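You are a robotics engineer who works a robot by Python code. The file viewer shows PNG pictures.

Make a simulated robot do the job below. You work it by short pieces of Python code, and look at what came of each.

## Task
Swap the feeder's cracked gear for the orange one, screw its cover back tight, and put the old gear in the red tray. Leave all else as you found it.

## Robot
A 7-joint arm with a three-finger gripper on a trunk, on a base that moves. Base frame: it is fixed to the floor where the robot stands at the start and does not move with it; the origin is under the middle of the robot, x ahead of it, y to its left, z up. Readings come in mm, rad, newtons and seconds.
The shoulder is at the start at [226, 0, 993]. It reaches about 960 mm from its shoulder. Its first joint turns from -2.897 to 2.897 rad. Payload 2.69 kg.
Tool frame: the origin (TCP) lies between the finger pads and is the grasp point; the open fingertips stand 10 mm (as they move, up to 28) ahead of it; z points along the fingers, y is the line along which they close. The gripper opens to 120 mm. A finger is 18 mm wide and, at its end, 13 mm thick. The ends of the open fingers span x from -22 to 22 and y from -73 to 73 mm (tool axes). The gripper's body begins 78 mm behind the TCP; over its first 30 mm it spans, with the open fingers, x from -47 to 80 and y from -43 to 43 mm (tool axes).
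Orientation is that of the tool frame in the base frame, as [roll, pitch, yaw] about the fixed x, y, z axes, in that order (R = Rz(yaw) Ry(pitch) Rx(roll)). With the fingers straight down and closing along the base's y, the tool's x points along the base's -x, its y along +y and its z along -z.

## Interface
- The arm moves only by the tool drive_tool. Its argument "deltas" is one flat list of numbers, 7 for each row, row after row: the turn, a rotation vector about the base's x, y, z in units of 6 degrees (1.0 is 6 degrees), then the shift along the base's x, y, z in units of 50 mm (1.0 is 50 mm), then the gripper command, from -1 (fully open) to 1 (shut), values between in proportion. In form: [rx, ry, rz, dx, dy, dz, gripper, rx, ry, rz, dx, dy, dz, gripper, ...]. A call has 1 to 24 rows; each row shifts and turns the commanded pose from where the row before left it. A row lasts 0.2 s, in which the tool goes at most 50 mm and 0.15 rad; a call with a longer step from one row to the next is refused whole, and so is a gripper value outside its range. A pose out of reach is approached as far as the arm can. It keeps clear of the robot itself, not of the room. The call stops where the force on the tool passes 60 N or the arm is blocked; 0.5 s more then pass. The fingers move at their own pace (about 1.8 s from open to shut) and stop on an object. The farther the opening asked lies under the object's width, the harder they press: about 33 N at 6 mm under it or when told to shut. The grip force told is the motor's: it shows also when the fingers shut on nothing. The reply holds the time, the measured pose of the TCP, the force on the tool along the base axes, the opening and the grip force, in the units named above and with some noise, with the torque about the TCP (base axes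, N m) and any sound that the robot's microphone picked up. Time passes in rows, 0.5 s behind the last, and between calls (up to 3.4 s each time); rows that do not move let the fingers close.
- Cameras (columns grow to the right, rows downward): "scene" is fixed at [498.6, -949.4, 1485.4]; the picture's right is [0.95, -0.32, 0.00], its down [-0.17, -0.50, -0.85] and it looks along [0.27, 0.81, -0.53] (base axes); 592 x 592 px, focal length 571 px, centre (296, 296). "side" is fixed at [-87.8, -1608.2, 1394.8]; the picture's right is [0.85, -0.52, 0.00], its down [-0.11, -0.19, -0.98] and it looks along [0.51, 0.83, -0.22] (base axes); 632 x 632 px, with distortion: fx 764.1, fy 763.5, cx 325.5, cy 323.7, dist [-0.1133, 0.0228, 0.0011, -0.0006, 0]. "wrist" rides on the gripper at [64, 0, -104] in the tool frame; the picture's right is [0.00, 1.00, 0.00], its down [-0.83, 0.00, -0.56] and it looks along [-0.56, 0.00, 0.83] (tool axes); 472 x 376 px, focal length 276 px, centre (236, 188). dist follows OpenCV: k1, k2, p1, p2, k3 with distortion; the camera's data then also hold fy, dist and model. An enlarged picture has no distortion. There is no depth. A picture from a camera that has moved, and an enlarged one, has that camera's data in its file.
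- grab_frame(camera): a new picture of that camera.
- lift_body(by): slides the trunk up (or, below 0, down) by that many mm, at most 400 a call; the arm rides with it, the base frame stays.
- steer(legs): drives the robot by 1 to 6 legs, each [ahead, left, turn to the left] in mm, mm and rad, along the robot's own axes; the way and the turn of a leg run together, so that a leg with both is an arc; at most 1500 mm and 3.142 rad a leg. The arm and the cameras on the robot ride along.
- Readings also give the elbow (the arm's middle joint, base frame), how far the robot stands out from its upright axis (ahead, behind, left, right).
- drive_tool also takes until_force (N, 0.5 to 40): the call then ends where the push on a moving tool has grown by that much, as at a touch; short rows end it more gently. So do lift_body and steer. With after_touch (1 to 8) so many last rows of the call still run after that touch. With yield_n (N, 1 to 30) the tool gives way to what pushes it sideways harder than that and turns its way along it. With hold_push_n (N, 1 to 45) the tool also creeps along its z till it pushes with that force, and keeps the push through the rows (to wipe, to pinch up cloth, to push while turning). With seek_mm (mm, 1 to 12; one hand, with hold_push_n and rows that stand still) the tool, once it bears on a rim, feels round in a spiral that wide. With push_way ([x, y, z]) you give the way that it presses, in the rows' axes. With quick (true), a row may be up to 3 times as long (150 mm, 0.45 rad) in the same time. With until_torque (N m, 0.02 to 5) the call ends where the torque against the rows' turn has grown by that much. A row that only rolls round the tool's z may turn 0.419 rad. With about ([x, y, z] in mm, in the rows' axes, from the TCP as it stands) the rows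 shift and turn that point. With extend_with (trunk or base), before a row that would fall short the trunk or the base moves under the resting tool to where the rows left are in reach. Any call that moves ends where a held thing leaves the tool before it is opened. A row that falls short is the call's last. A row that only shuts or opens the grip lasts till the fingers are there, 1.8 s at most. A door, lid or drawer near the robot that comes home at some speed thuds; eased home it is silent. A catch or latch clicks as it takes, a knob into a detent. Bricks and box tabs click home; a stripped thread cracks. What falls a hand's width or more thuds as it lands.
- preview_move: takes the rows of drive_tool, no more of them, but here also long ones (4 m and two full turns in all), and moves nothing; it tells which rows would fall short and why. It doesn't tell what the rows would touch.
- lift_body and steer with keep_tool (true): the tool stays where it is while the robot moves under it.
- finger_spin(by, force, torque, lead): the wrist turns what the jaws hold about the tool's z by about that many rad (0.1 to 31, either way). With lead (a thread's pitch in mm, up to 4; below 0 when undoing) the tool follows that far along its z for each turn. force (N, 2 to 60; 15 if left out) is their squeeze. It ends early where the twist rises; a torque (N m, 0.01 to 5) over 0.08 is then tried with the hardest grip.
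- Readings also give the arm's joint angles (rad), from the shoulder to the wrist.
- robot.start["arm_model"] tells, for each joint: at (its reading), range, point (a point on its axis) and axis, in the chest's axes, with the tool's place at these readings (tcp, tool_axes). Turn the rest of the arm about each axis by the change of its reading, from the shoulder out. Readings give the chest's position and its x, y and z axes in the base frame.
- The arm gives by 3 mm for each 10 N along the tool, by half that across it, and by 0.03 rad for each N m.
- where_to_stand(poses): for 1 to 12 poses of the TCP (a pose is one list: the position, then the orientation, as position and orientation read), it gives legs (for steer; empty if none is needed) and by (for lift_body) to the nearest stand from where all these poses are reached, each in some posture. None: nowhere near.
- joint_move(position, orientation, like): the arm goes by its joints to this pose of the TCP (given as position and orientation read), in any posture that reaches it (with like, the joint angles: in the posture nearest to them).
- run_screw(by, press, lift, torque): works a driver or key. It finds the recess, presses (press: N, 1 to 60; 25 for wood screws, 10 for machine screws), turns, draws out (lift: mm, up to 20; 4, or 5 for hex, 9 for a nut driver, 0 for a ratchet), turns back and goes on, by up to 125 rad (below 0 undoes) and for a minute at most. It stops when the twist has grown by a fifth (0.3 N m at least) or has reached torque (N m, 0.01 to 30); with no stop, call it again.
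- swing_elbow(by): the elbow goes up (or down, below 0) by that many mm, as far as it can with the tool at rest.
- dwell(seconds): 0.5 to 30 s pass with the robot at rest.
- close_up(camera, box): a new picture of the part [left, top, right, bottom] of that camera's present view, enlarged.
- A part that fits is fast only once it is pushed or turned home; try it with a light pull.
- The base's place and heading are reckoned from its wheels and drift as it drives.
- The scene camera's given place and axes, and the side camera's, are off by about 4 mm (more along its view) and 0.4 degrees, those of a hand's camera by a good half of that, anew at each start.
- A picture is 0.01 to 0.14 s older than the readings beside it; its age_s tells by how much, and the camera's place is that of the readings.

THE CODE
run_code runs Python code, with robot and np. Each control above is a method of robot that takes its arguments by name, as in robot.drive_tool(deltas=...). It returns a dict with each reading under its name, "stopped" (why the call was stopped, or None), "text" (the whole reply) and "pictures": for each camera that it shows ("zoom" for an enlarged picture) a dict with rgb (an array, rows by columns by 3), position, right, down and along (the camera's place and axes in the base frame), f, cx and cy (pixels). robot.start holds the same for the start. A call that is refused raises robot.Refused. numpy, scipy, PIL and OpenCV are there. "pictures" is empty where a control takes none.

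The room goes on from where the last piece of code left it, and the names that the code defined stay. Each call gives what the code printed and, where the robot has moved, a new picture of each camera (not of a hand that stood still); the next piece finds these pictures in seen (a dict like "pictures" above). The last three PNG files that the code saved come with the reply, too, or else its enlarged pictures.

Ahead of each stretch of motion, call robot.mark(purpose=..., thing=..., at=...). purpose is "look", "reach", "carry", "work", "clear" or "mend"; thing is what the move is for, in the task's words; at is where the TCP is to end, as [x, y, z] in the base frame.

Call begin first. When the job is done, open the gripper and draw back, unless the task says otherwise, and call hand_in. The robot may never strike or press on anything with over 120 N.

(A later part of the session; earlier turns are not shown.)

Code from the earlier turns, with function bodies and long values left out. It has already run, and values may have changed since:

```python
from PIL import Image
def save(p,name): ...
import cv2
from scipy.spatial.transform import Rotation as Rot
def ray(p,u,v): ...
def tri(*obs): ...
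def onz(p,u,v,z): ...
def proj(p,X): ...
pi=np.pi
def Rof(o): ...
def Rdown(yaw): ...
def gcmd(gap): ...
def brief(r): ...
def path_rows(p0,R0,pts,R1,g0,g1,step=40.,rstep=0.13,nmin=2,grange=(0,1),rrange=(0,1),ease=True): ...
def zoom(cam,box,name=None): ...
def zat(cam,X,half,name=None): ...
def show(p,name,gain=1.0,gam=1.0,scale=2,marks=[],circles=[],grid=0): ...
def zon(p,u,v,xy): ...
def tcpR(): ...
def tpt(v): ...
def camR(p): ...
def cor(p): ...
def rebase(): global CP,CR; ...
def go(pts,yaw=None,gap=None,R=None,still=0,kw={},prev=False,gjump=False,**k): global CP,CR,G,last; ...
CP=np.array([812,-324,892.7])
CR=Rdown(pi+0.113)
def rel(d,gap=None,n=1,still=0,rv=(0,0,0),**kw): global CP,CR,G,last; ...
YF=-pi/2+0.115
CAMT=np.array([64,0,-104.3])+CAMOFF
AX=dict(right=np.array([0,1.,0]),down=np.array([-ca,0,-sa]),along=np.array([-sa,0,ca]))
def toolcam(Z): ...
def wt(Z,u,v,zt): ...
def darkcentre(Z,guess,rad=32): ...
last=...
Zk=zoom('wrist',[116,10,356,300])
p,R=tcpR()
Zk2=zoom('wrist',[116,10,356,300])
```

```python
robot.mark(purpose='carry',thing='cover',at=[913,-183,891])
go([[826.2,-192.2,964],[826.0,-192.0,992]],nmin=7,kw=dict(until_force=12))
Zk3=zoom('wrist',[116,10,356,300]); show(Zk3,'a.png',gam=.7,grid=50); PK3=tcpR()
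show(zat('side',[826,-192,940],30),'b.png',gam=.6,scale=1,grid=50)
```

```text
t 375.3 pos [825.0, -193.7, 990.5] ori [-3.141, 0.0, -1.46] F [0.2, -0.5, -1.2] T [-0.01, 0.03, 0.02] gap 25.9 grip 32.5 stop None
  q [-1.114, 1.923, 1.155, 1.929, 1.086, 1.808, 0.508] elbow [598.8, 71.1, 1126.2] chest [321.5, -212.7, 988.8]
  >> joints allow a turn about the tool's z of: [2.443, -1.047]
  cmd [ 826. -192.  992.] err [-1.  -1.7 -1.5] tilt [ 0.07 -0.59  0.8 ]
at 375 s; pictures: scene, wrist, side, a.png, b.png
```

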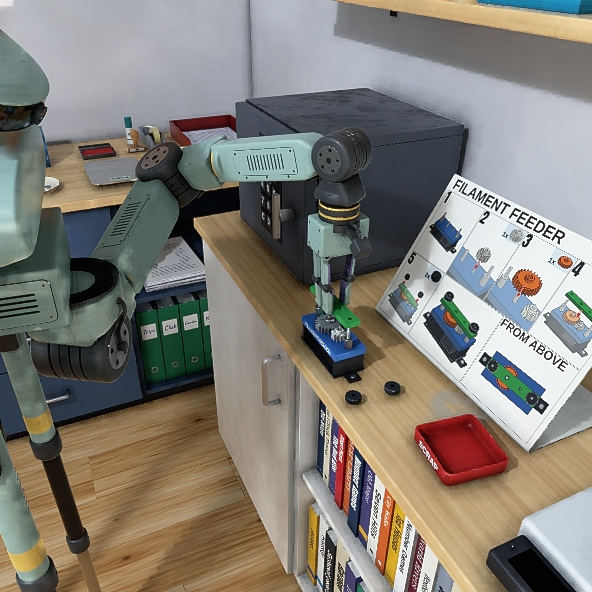

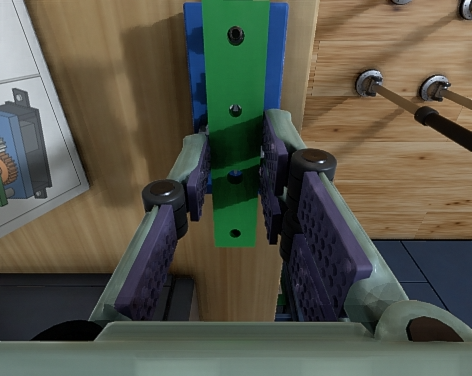

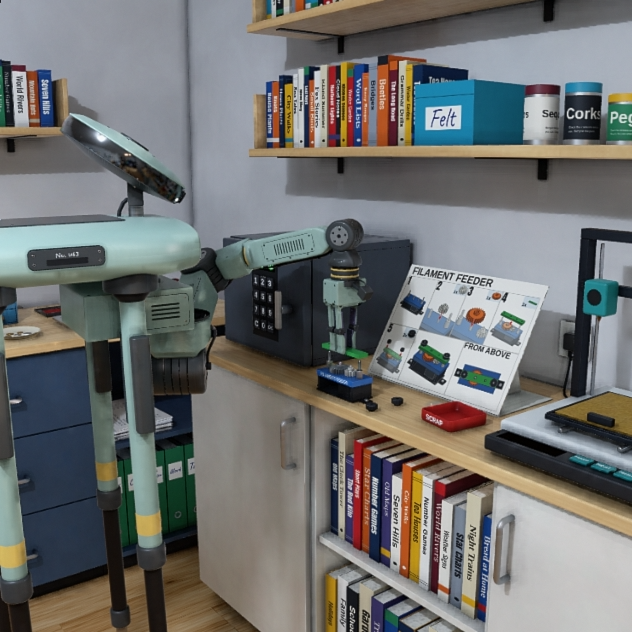

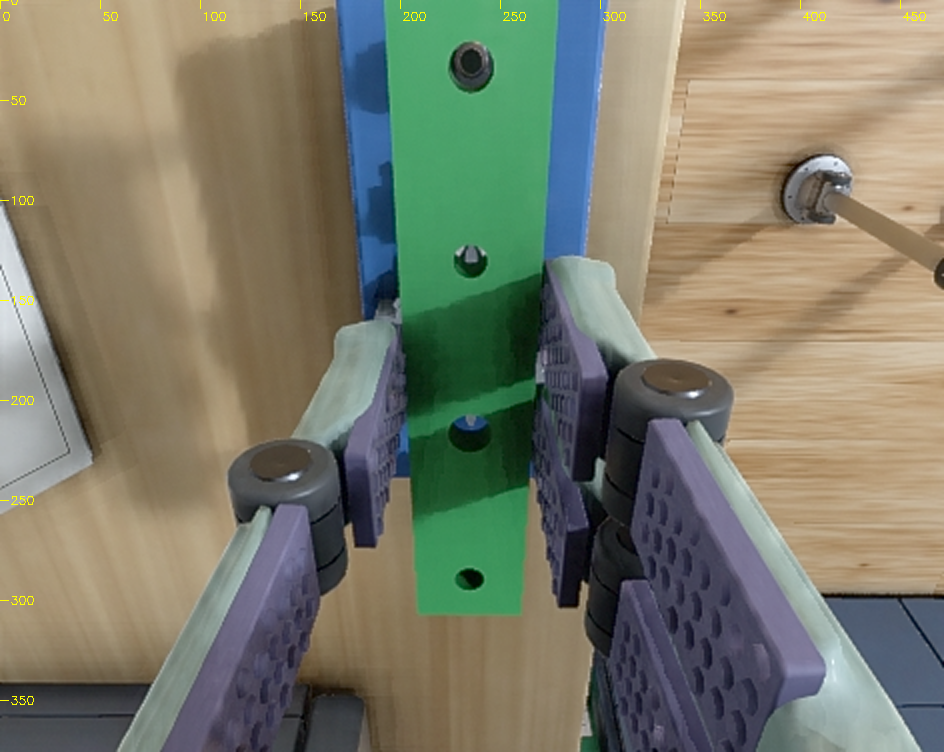

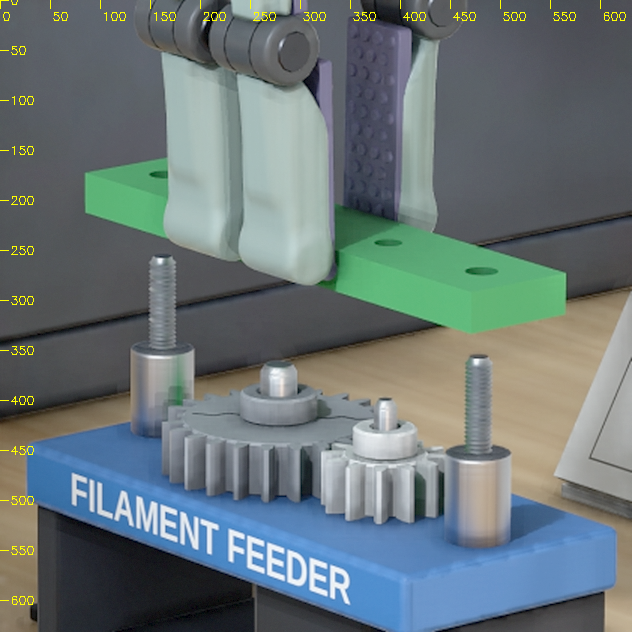

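```python
go([[913,-183,994],[913,-183,898]],nmin=7,step=28)
rel([0,0,-15],n=6,until_force=3)
KP=CP.copy(); PKP=tcpR()
Zg1=zat('side',[824,-185,920],24); show(Zg1,'b.png',gam=.7,scale=1,grid=50)
Zg2=zat('scene',[824,-185,920],28); show(Zg2,'c.png',gam=.7,scale=1,grid=50)
Zg3=zoom('wrist',[300,60,472,220]); show(Zg3,'a.png',gam=.7,grid=50)
```

```text
t 377.3 pos [913.8, -184.4, 895.5] ori [-3.141, 0.0, -1.46] F [0.5, 0.0, 0.0] T [0.01, 0.02, 0.03] gap 25.9 grip 31.7 stop None
  q [-0.976, 1.803, 1.393, 1.763, 1.309, 1.696, 0.63] elbow [646.2, 53.0, 1076.7] chest [321.5, -212.8, 988.8]
  >> joints allow a turn about the tool's z of: [2.269, -3.665]
  cmd [ 913. -183.  898.] err [ 0.8 -1.4 -2.5] tilt [ 0.07 -0.59  0.8 ]
t 378.6 pos [912.9, -182.5, 890.6] ori [-3.141, 0.0, -1.46] F [0.0, 0.9, 0.6] T [0.01, 0.0, 0.04] gap 25.9 grip 32.5 stop stopped in row 4: the force on the tool changed by as much as was asked; the commanded pose now lies on the row's line, as far along as the tool got
  q [-0.979, 1.798, 1.4, 1.772, 1.314, 1.689, 0.628] elbow [647.2, 58.5, 1076.0] chest [321.5, -212.8, 988.8]
  >> joints allow a turn about the tool's z of: [2.269, -3.665]
  >> stopped in row 4: the force on the tool changed by as much as was asked; the commanded pose now lies on the row's line, as far along as the tool got
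  cmd [ 913.  -183.   890.6] err [-0.1  0.5  0. ]
at 379 s; pictures: scene, wrist, side, b.png, c.png, a.png
```

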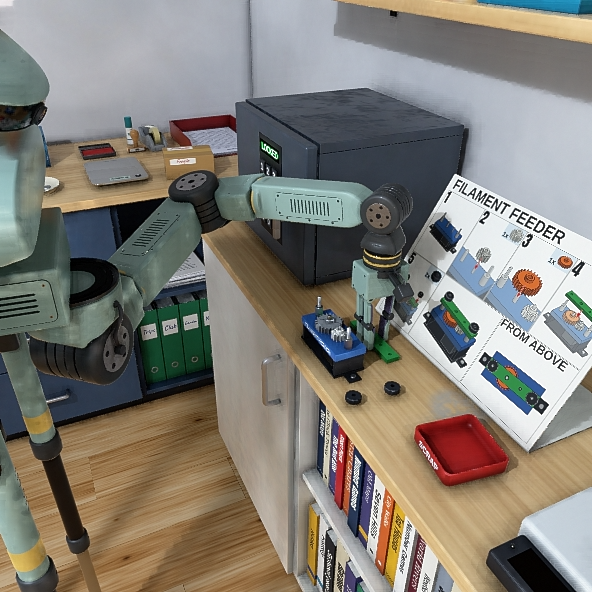

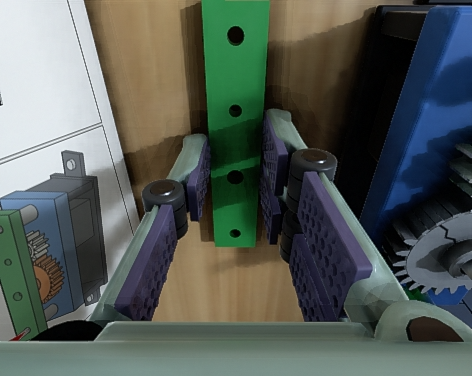

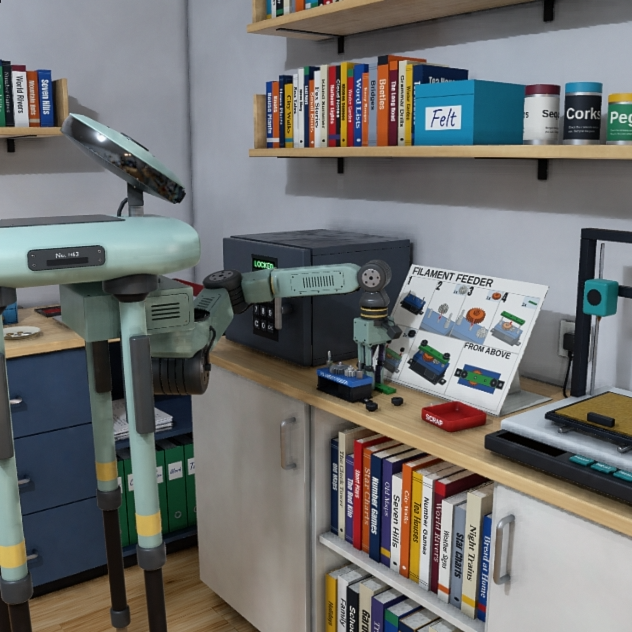

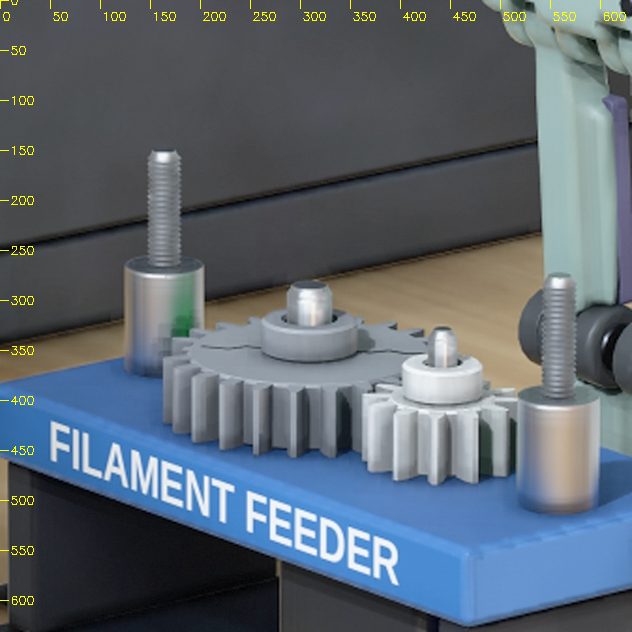

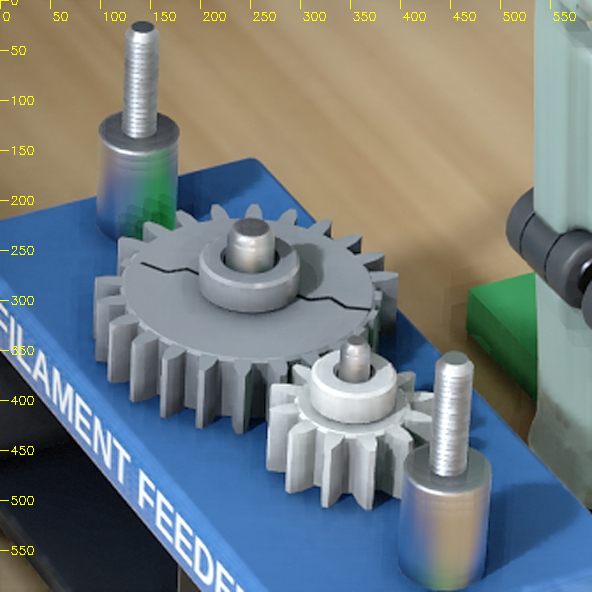

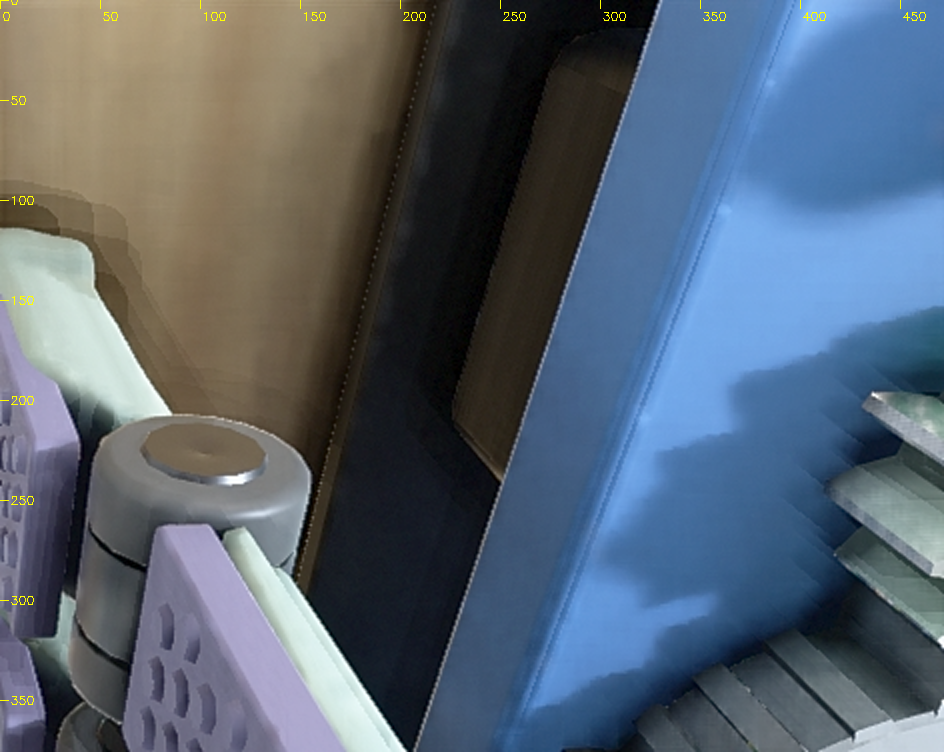

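```python
robot.mark(purpose='clear',thing='cover',at=KP.tolist())
rel([0,0,0],gap=38)
robot.mark(purpose='reach',thing='cracked gear',at=[824.6,-180,939])
go([[913,-183,993],[825.2,-180,993],[825.2,-180,941]],gap=65,step=28,grange=(.3,.6))
Zo=zoom('wrist',[136,70,336,230]); show(Zo,'a.png',gam=.7,grid=50)
show(zat('side',[824,-182,925],30),'b.png',gam=.6,scale=1,grid=50)
show(zat('scene',[824,-182,925],40),'c.png',gam=.6,scale=1,grid=50)
```

```text
t 379.1 pos [912.3, -181.1, 890.4] ori [-3.141, 0.0, -1.46] F [-0.5, -0.5, 0.0] T [-0.02, -0.02, 0.03] gap 37.7 grip 0.1 stop None
  q [-0.979, 1.796, 1.4, 1.77, 1.316, 1.689, 0.632] elbow [647.2, 58.5, 1076.0] chest [321.5, -212.7, 988.8]
  >> mean force: [-0.04, 0.04, 0.07]
  >> joints allow a turn about the tool's z of: [2.269, -3.665]
  cmd [ 913.  -183.   890.6] err [-0.7  1.9 -0.2]
t 381.5 pos [825.4, -182.2, 943.3] ori [-3.139, -0.002, -1.46] F [-0.6, 0.1, -0.4] T [0.03, -0.02, 0.02] gap 64.8 grip 0.1 stop None
  q [-1.152, 1.857, 1.222, 2.011, 1.162, 1.747, 0.51] elbow [593.4, 85.4, 1100.8] chest [321.5, -212.8, 988.8]
  >> joints allow a turn about the tool's z of: [2.443, -1.396]
  cmd [ 825.2 -180.   941. ] err [ 0.2 -2.2  2.3] tilt [-1.7 -2.8  0.8]
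at 382 s; pictures: scene, wrist, side, a.png, b.png, c.png
```

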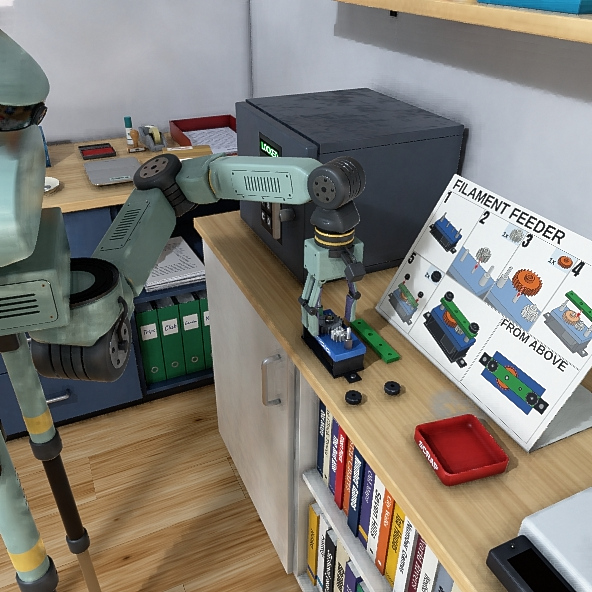

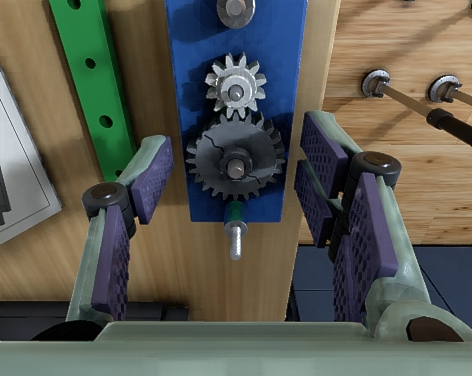

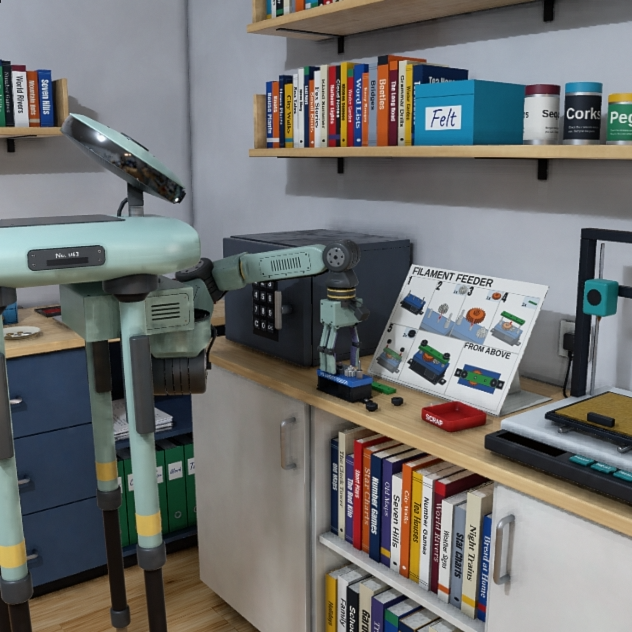

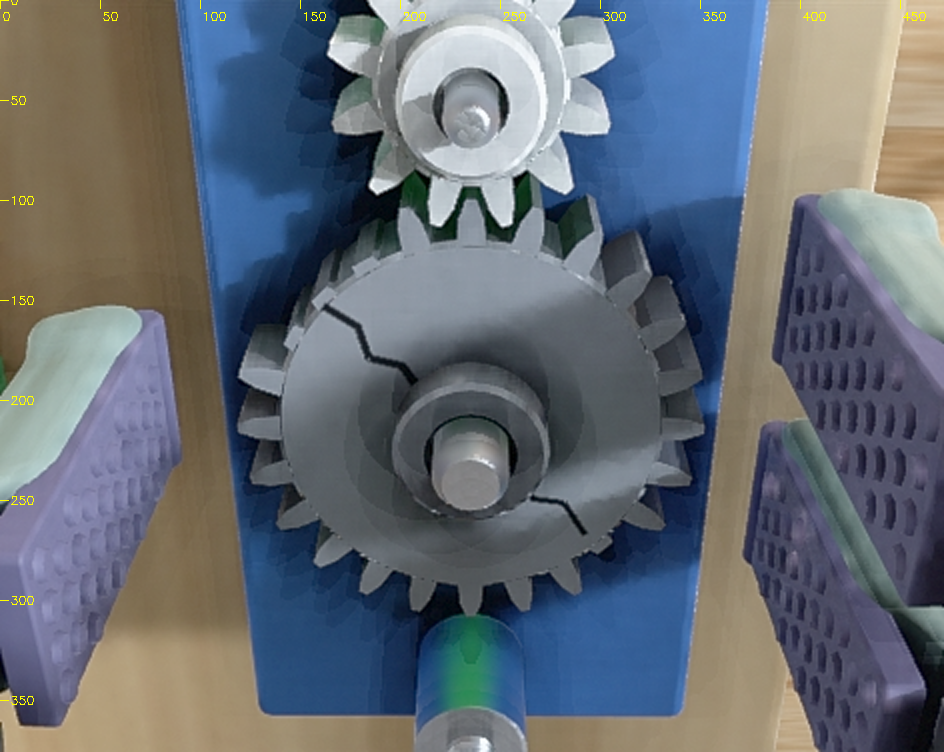

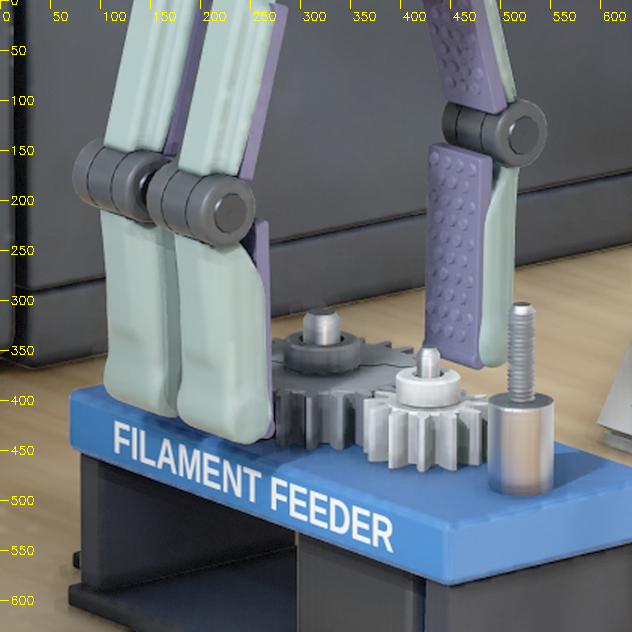

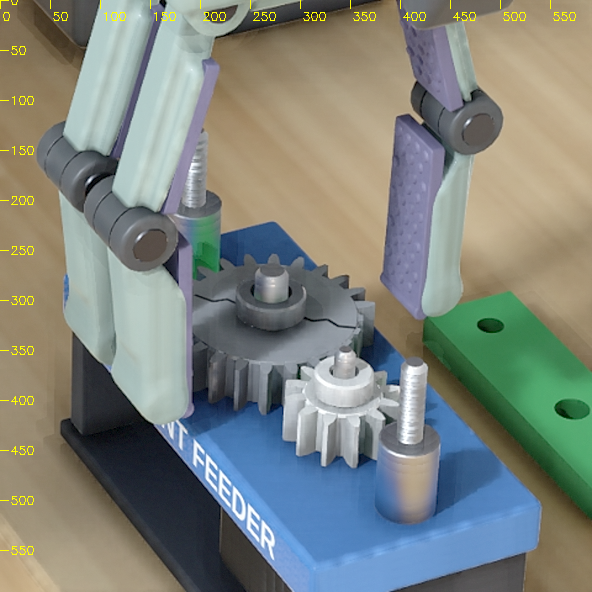

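```python
p,R=tcpR(); zt=p[2]-921.5
L=wt(Zo,119,213,zt);Rr=wt(Zo,352,213,zt);T=wt(Zo,235.5,107,zt);B=wt(Zo,235,308,zt);print(L,Rr,T,B)
t=wt(Zo,235,243,p[2]-932); print('shaft top',t,p+R.apply(t)); print('pinion shaft',wt(Zo,234.5,63,p[2]-932))
c=np.array([(T[0]+B[0])/2,(L[1]+Rr[1])/2,0]); print(c)
PO=tcpR()
d=R.apply(c-np.array([0.5,0,0])); print(d)
rel([d[0],d[1]*0.6,-1.2],gap=56,n=2)
rel([0,0,0],gap=46)
Zo2=zoom('wrist',[136,70,336,230]); show(Zo2,'a.png',gam=.7,grid=50); PO2=tcpR()
show(zat('side',[824,-182,925],30),'b.png',gam=.6,scale=1,grid=50)
```

```text
[ -1.91 -26.11  21.8 ] [-1.91 26.09 21.8 ] [22.39 -0.   21.8 ] [-28.35  -0.15  21.8 ]
shaft top [-3.47 -0.11 11.3 ] [ 825.16 -178.76  931.99]
pinion shaft [34.12 -0.17 11.3 ]
[-2.98 -0.01  0.  ]
[-0.37  3.46 -0.01]
t 382.1 pos [822.9, -179.8, 943.3] ori [-3.139, -0.002, -1.46] F [0.4, -1.0, 0.1] T [-0.03, -0.02, 0.01] gap 56.5 grip 0.1 stop None
  q [-1.159, 1.854, 1.223, 2.012, 1.164, 1.747, 0.515] elbow [590.3, 86.9, 1097.9] chest [321.5, -212.7, 988.8]
  >> joints allow a turn about the tool's z of: [2.443, -1.396]
  cmd [ 824.83 -177.92  939.8 ] err [-1.93 -1.88  3.5 ]
t 382.8 pos [822.9, -179.8, 943.2] ori [-3.139, -0.002, -1.46] F [-1.0, 0.8, -0.2] T [0.0, 0.02, 0.01] gap 50.9 grip 19.0 stop None
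  q [-1.159, 1.854, 1.223, 2.012, 1.164, 1.747, 0.515] elbow [590.3, 86.9, 1097.9] chest [321.5, -212.8, 988.8]
  >> mean force: [0.13, -0.15, 0.04]
  >> joints allow a turn about the tool's z of: [2.443, -1.396]
  cmd [ 824.83 -177.92  939.8 ] err [-1.93 -1.88  3.4 ]
at 383 s; pictures: scene, wrist, side, a.png, b.png
```

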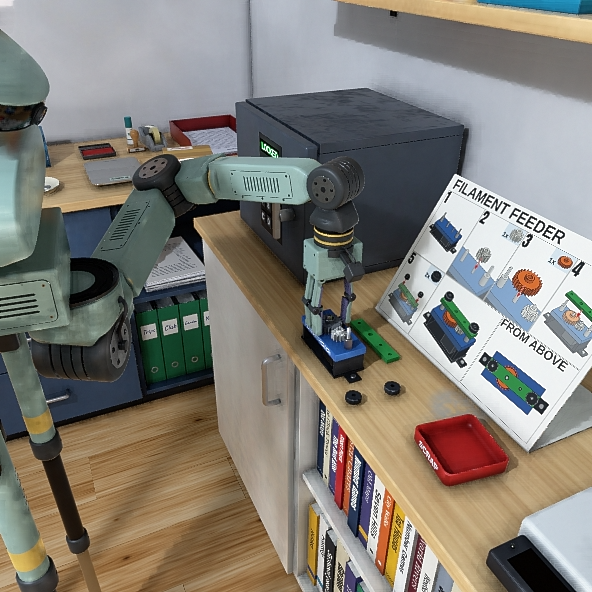

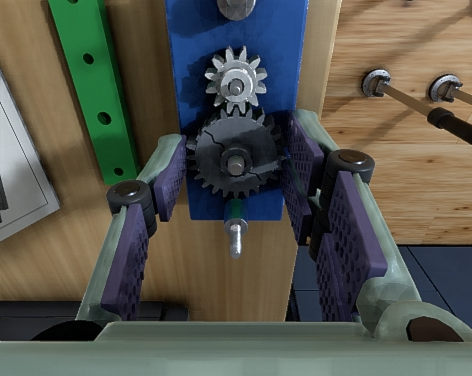

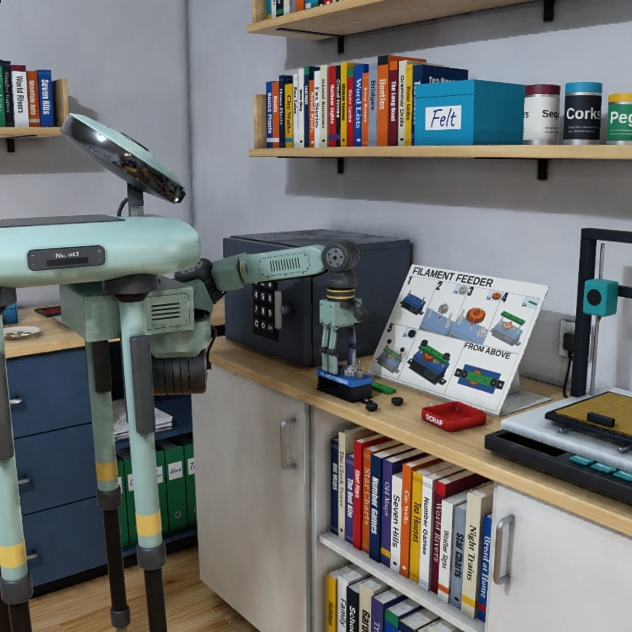

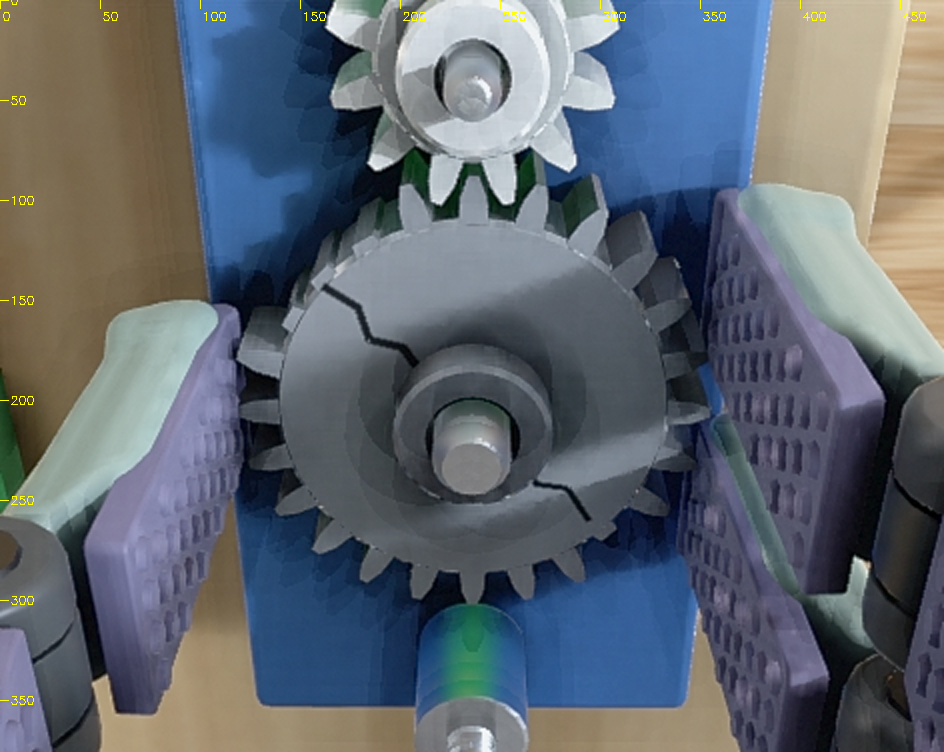

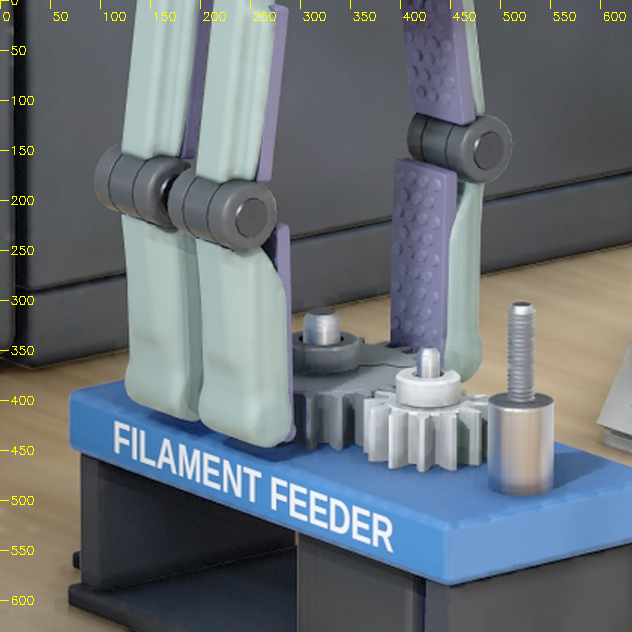

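```python
CPO=(CP.copy(),CR)
robot.mark(purpose='carry',thing='cracked gear',at=[838,-383,890])
rel([0,0,28],n=6,until_force=10)
Zo3=zoom('wrist',[136,70,336,230]); show(Zo3,'a.png',gam=.7,grid=50)
show(zat('side',[824,-182,935],30),'b.png',gam=.6,scale=1,grid=50)
```

```text
t 384.5 pos [824.4, -179.1, 968.8] ori [-3.139, -0.002, -1.46] F [0.0, 0.4, 0.5] T [-0.01, -0.01, -0.03] gap 50.9 grip 18.6 stop None
  q [-1.154, 1.885, 1.18, 1.97, 1.124, 1.784, 0.527] elbow [588.4, 80.1, 1109.6] chest [321.6, -212.7, 988.8]
  >> joints allow a turn about the tool's z of: [2.443, -1.222]
  cmd [ 824.83 -177.92  967.8 ] err [-0.43 -1.18  1.  ]
at 385 s; pictures: scene, wrist, side, a.png, b.png
```

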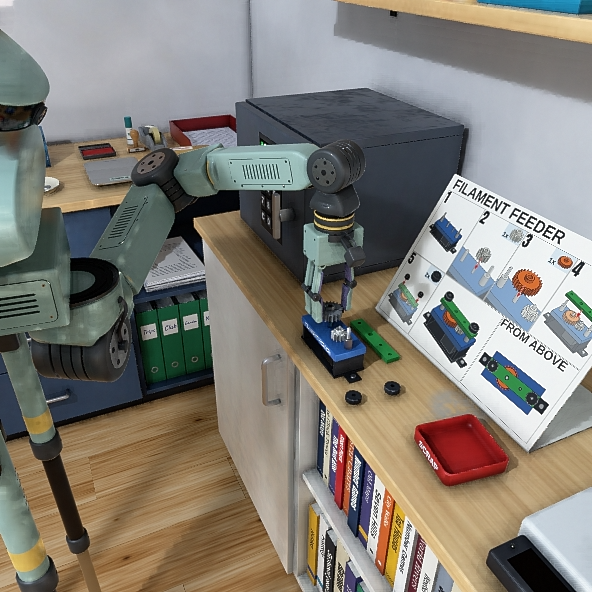

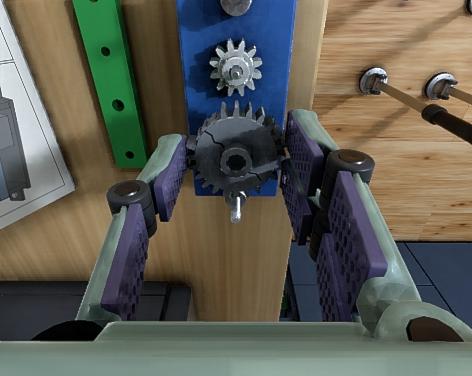

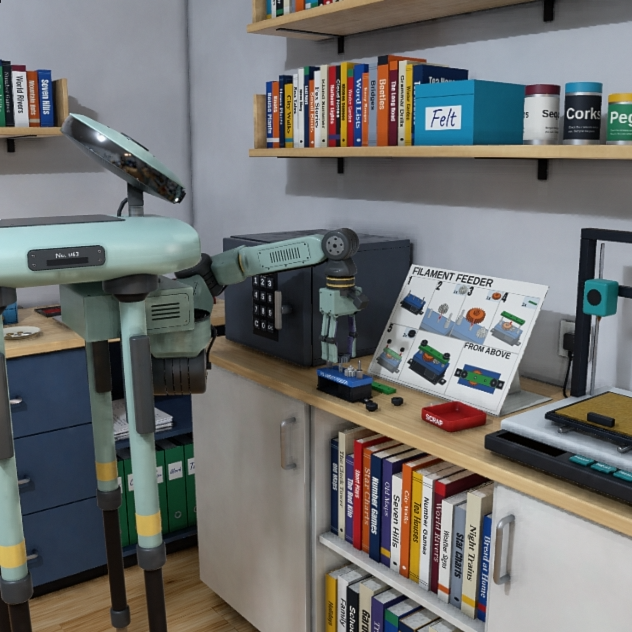

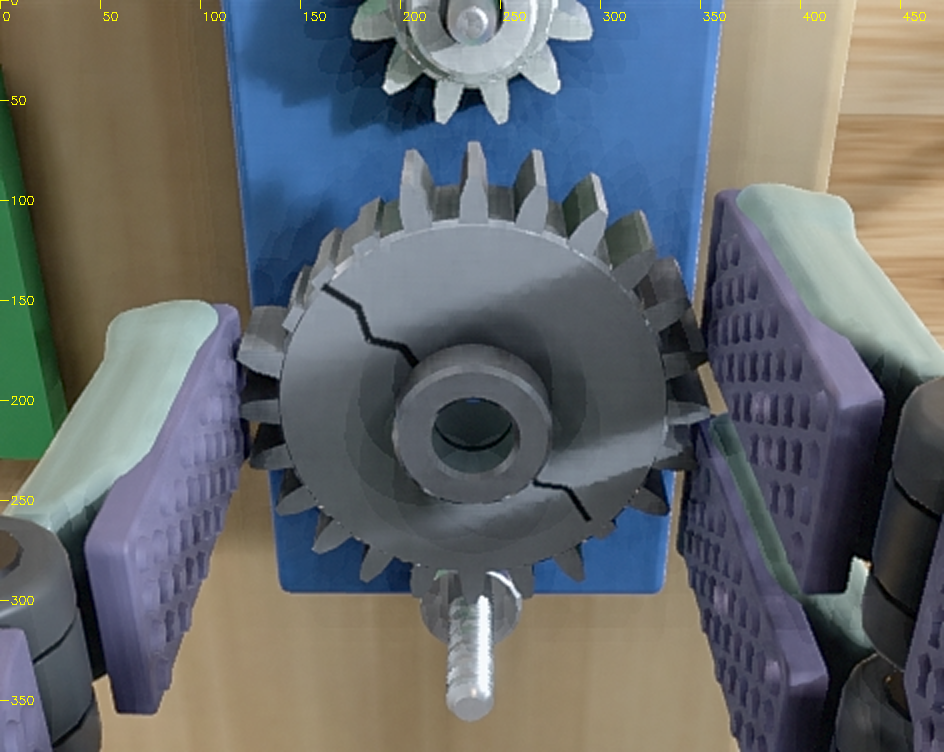

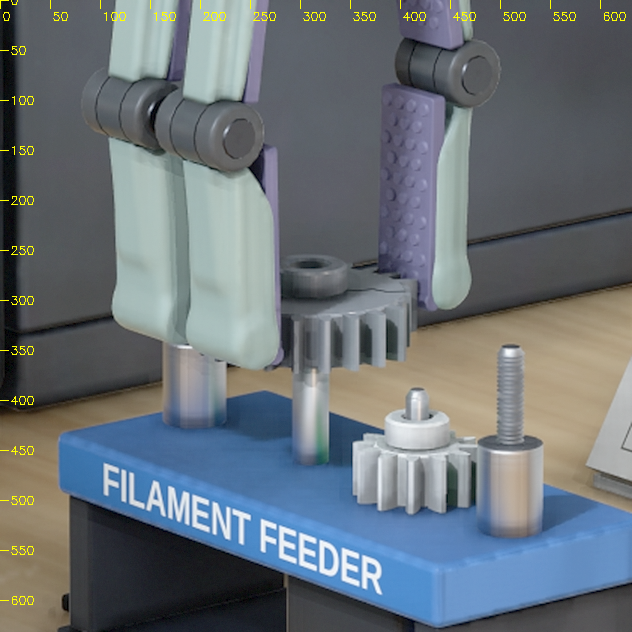

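```python
go([[824.8,-178,998],[838,-383,996],[838,-383,898]],yaw=pi+0.115+0.5,step=30,rrange=(.1,.8))
rel([0,0,-15],n=6,until_force=3)
OG=(CP.copy(),CR)
show(zat('side',[838,-383,870],30),'b.png',gam=.6,scale=1,grid=50)
```

```text
t 387.7 pos [838.0, -383.0, 897.6] ori [-3.138, -0.003, -2.526] F [-0.4, -0.2, 0.0] T [0.0, 0.0, 0.04] gap 50.9 grip 19.1 stop None
  q [-0.607, 1.77, 1.325, 1.92, 1.295, 1.723, 1.161] elbow [730.4, -41.8, 1067.6] chest [321.6, -212.8, 988.8]
  >> joints allow a turn about the tool's z of: [1.745, -4.189]
  cmd [ 838. -383.  898.] err [ 0.   0.  -0.4] tilt [-4.67  0.38  0.6 ]
t 389.2 pos [838.3, -382.6, 892.0] ori [-3.138, -0.001, -2.526] F [-0.5, 0.6, -0.3] T [0.0, -0.02, -0.02] gap 50.9 grip 18.5 stop stopped in row 5: the force on the tool changed by as much as was asked; the commanded pose now lies on the row's line, as far along as the tool got
  q [-0.607, 1.763, 1.337, 1.923, 1.306, 1.714, 1.161] elbow [734.6, -44.4, 1065.5] chest [321.6, -212.0, 988.8]
  >> joints allow a turn about the tool's z of: [1.745, -4.189]
  >> stopped in row 5: the force on the tool changed by as much as was asked; the commanded pose now lies on the row's line, as far along as the tool got
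  cmd [ 838. -383.  892.] err [0.3 0.4 0. ]
at 389 s; pictures: scene, wrist, side, b.png
```

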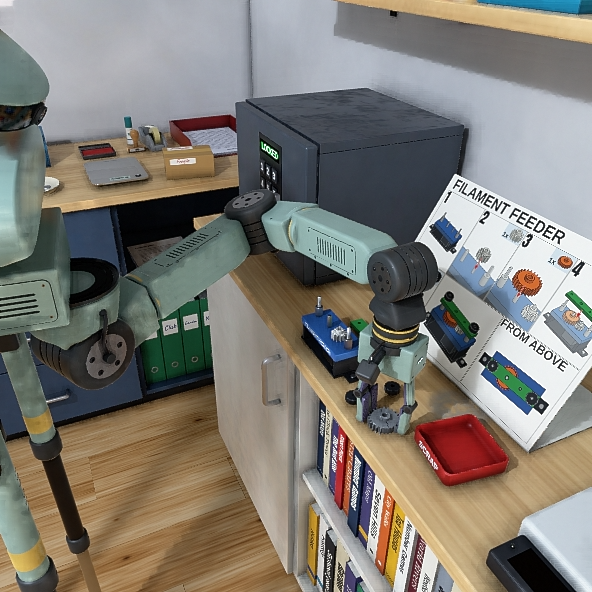

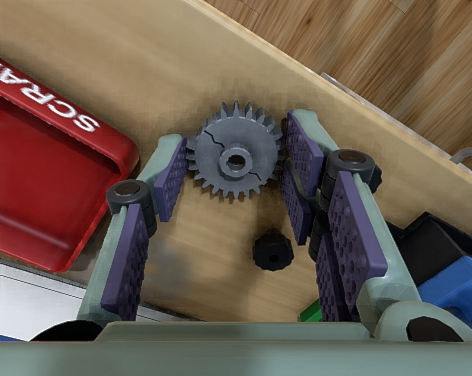

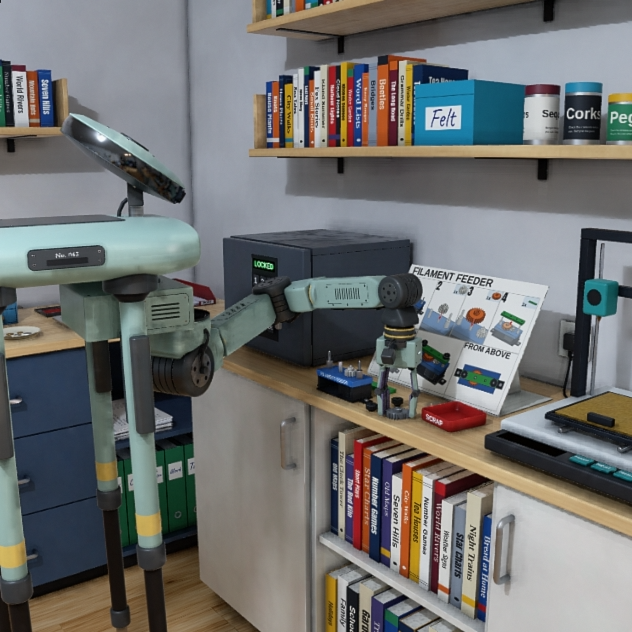

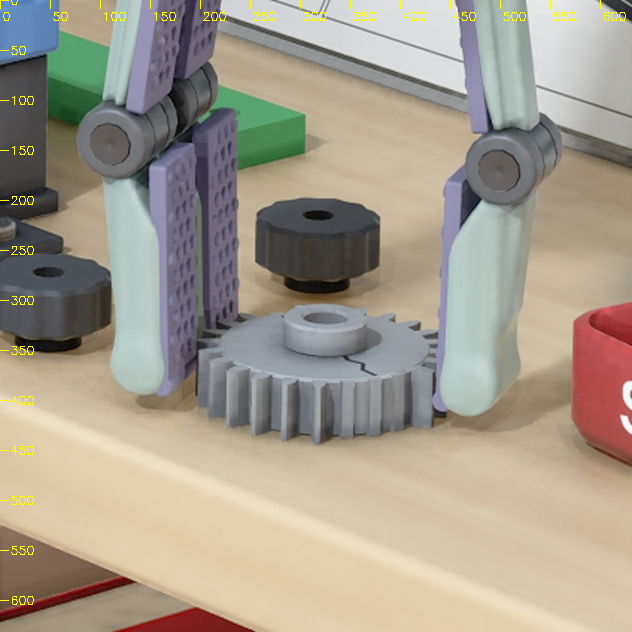

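```python
def simcam(P,R): return dict(position=np.array(P)+R.apply(CAMT),right=R.apply(AX['right']),down=R.apply(AX['down']),along=R.apply(AX['along']),f=276.3,cx=236,cy=188)
bed=[[965,-685,935],[1155,-670,935],[985,-885,935],[1175,-870,935],[1070,-780,935],[900,-1100,858]]
for yaw,tilt in ((150,20),(140,25),(140,30)):
    R=Rdown(np.radians(yaw))*Rot.from_euler('y',np.radians(-tilt))
    print(yaw,tilt,R.apply([0,0,1]),np.array([proj(simcam([880,-540,1060],R),b) for b in bed]).round().tolist())
RL=Rdown(np.radians(142))*Rot.from_euler('y',np.radians(-25))
go([[838,-383,960],[880,-540,1060]],R=RL,gap=100,prev=True,rrange=(.2,1))
```

```text
150 20 [ 0.3  -0.17 -0.94] [[164.0, 172.0], [251.0, 234.0], [71.0, 222.0], [165.0, 262.0], [163.0, 229.0], [-34.0, 193.0]]
140 25 [ 0.32 -0.27 -0.91] [[188.0, 164.0], [284.0, 214.0], [115.0, 216.0], [205.0, 245.0], [198.0, 216.0], [28.0, 197.0]]
140 30 [ 0.38 -0.32 -0.87] [[188.0, 149.0], [284.0, 197.0], [116.0, 199.0], [206.0, 225.0], [198.0, 198.0], [28.0, 178.0]]
15 every row is in reach
at 389 s; pictures: scene, wrist, side
```

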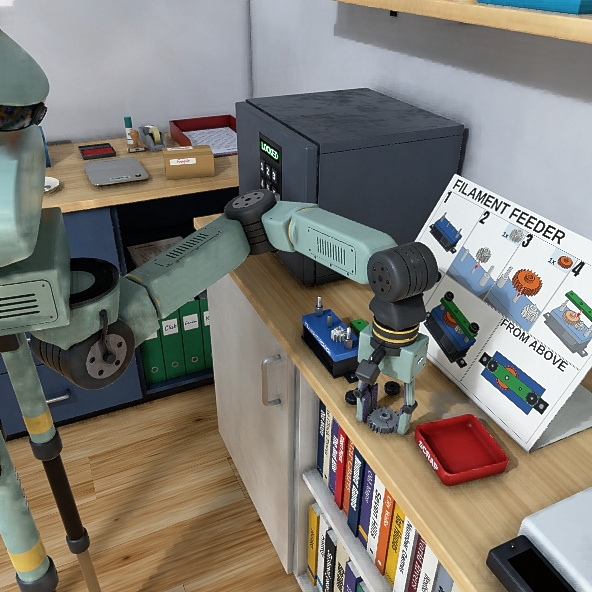

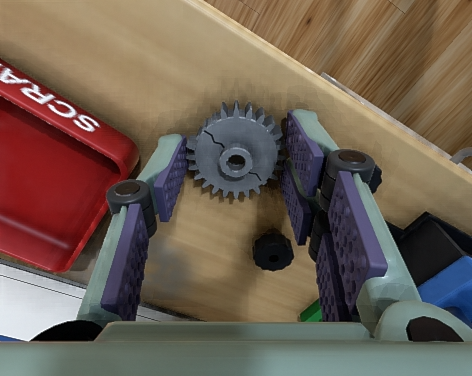

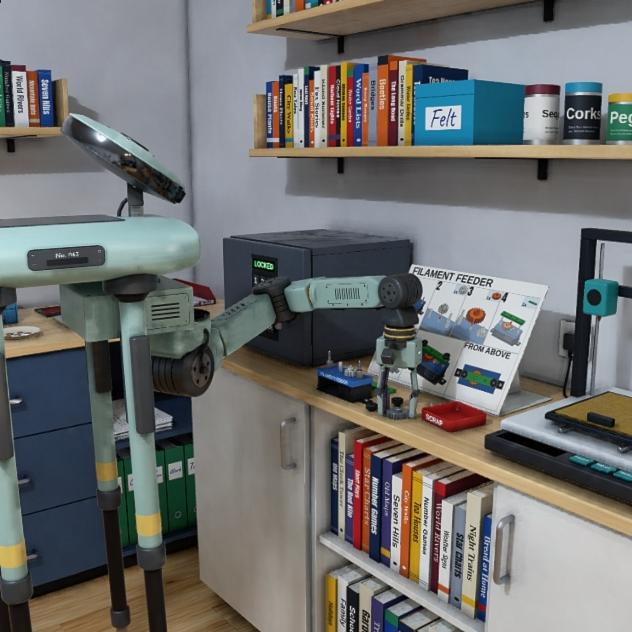

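```python
robot.mark(purpose='clear',thing='cracked gear',at=[838,-383,892])
rel([0,0,0],gap=59)
RL=Rdown(np.radians(130))*Rot.from_euler('y',np.radians(-24))
robot.mark(purpose='look',thing='orange gear',at=[880,-540,1060])
go([[838,-383,965],[880,-540,1060]],R=RL,gap=110,rrange=(.2,1),grange=(.3,.9),rstep=.145)
WL=seen['wrist'] if False else last['pictures']['wrist']; show(WL,'a.png',gam=.8,grid=50)
```

```text
t 390.0 pos [838.9, -382.9, 893.1] ori [-3.138, -0.001, -2.526] F [-0.3, -0.7, -0.1] T [-0.03, 0.01, -0.01] gap 58.8 grip 0.1 stop None
  q [-0.606, 1.765, 1.337, 1.92, 1.306, 1.716, 1.164] elbow [731.8, -42.6, 1066.0] chest [321.6, -212.1, 988.9]
  >> mean force: [-0.16, -0.07, -0.35]
  >> joints allow a turn about the tool's z of: [1.745, -4.189]
  cmd [ 838. -383.  892.] err [0.9 0.1 1.1]
t 393.5 pos [881.2, -540.6, 1060.0] ori [-3.139, 0.417, 2.268] F [-0.1, 0.2, 0.2] T [-0.04, 0.02, -0.05] gap 109.9 grip 0.2 stop None
  q [-0.276, 1.866, 1.091, 1.597, 1.459, 1.669, 2.602] elbow [757.9, -152.8, 1107.1] chest [321.6, -212.1, 988.9]
  >> joints allow a turn about the tool's z of: [0.349, -5.585]
  cmd [ 880. -540. 1060.] err [ 1.2 -0.6  0. ] tilt [-0.08  3.02 -1.98]
Traceback (most recent call last):
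  File "code36", line 7, in <module>
    WL=seen['wrist'] if False else last['pictures']['wrist']; show(WL,'a.png',gam=.8,grid=50)
                                   ~~~~~~~~~~~~~~~~^^^^^^^^^
KeyError: 'wrist'
at 393 s; pictures: scene, wrist, side
```

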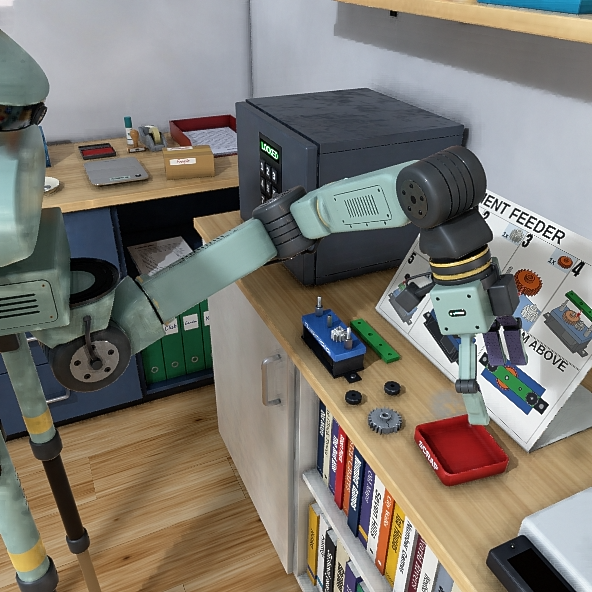

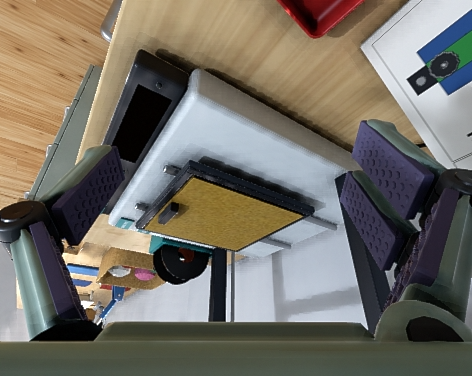

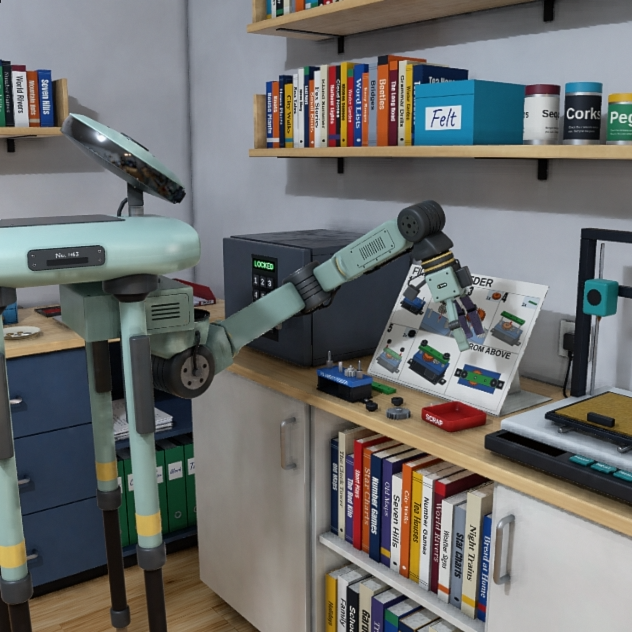

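```python
WL=seen['wrist']
def rot180(p,name,gam=.8):
    im=(255*(p['rgb']/255.)**gam).astype(np.uint8)[::-1,::-1]; Image.fromarray(cv2.resize(im,None,fx=2,fy=2,interpolation=cv2.INTER_CUBIC)).save(name)
rot180(zoom('wrist',[50,210,220,345]),'a.png')
rot180(WL,'b.png')
show(zoom('scene',[480,360,592,472]),'c.png',scale=1)
```

```text
at 393 s; pictures: a.png, b.png, c.png
```

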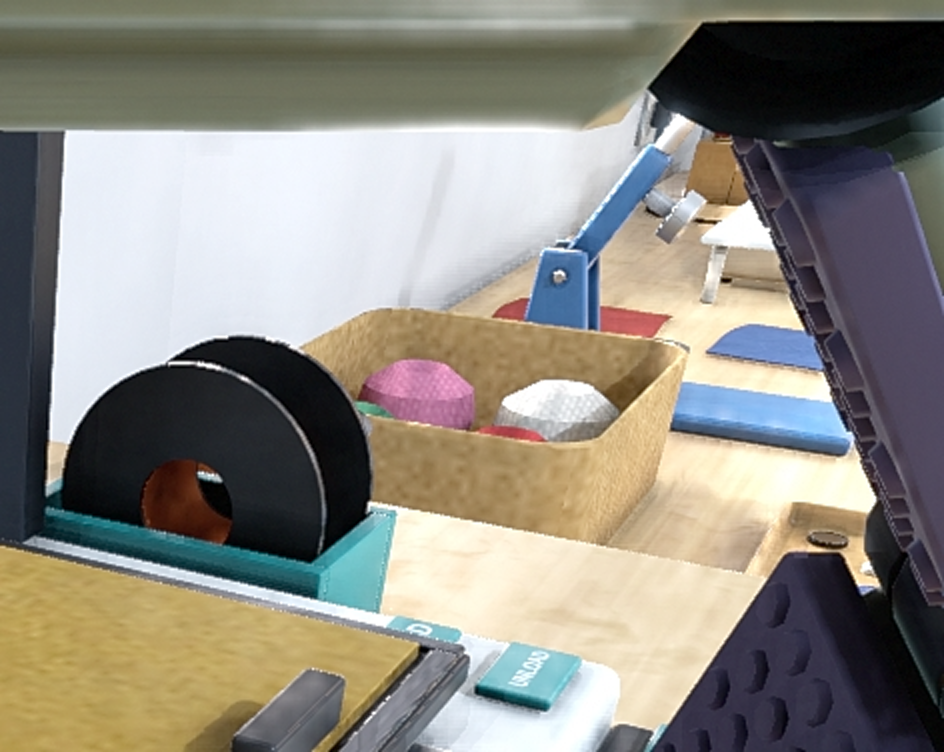

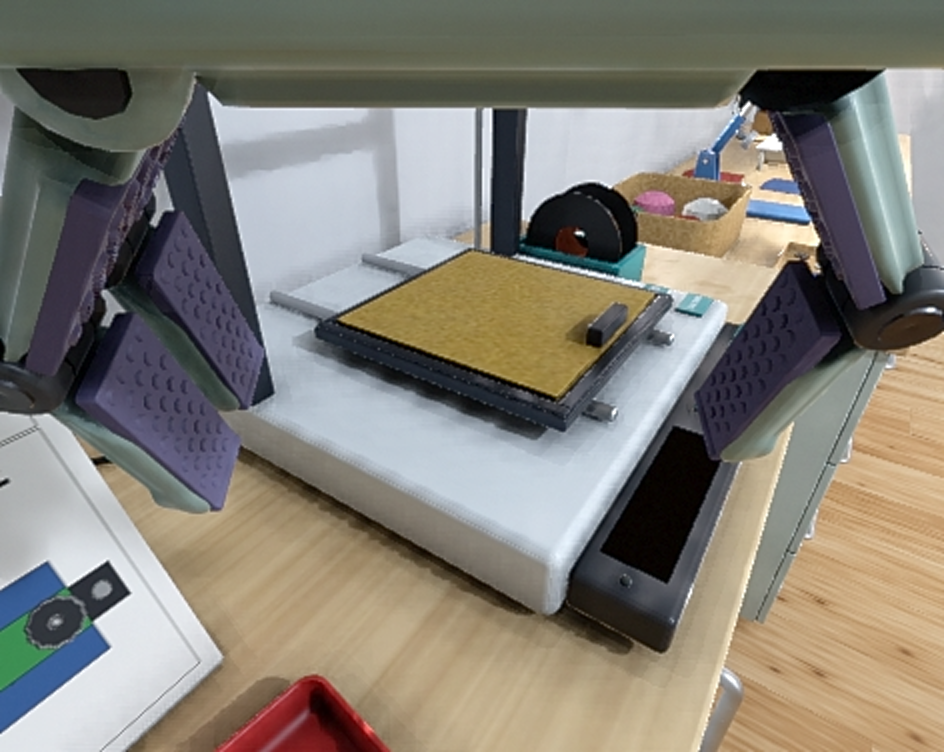

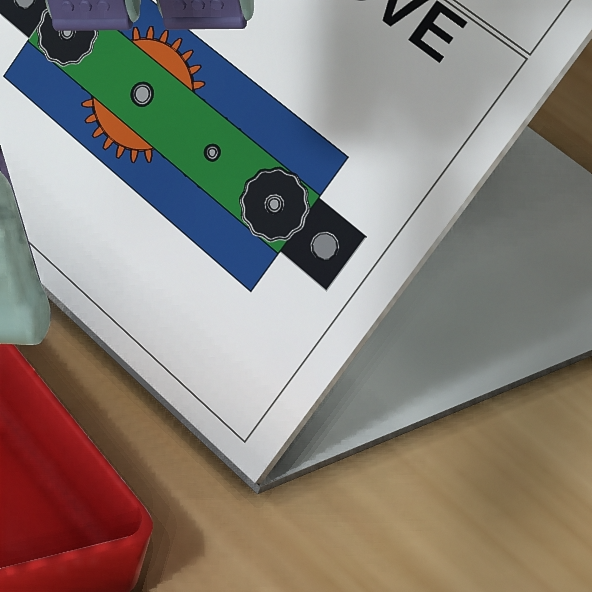

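```python
show(zoom('side',[310,350,410,420]),'a.png',gam=.45,scale=1)
show(zoom('scene',[350,200,470,320]),'b.png',gam=.6,scale=1)
show(zoom('side',[230,0,450,180]),'c.png',gam=.7,scale=1)
```

```text
at 393 s; pictures: a.png, b.png, c.png
```

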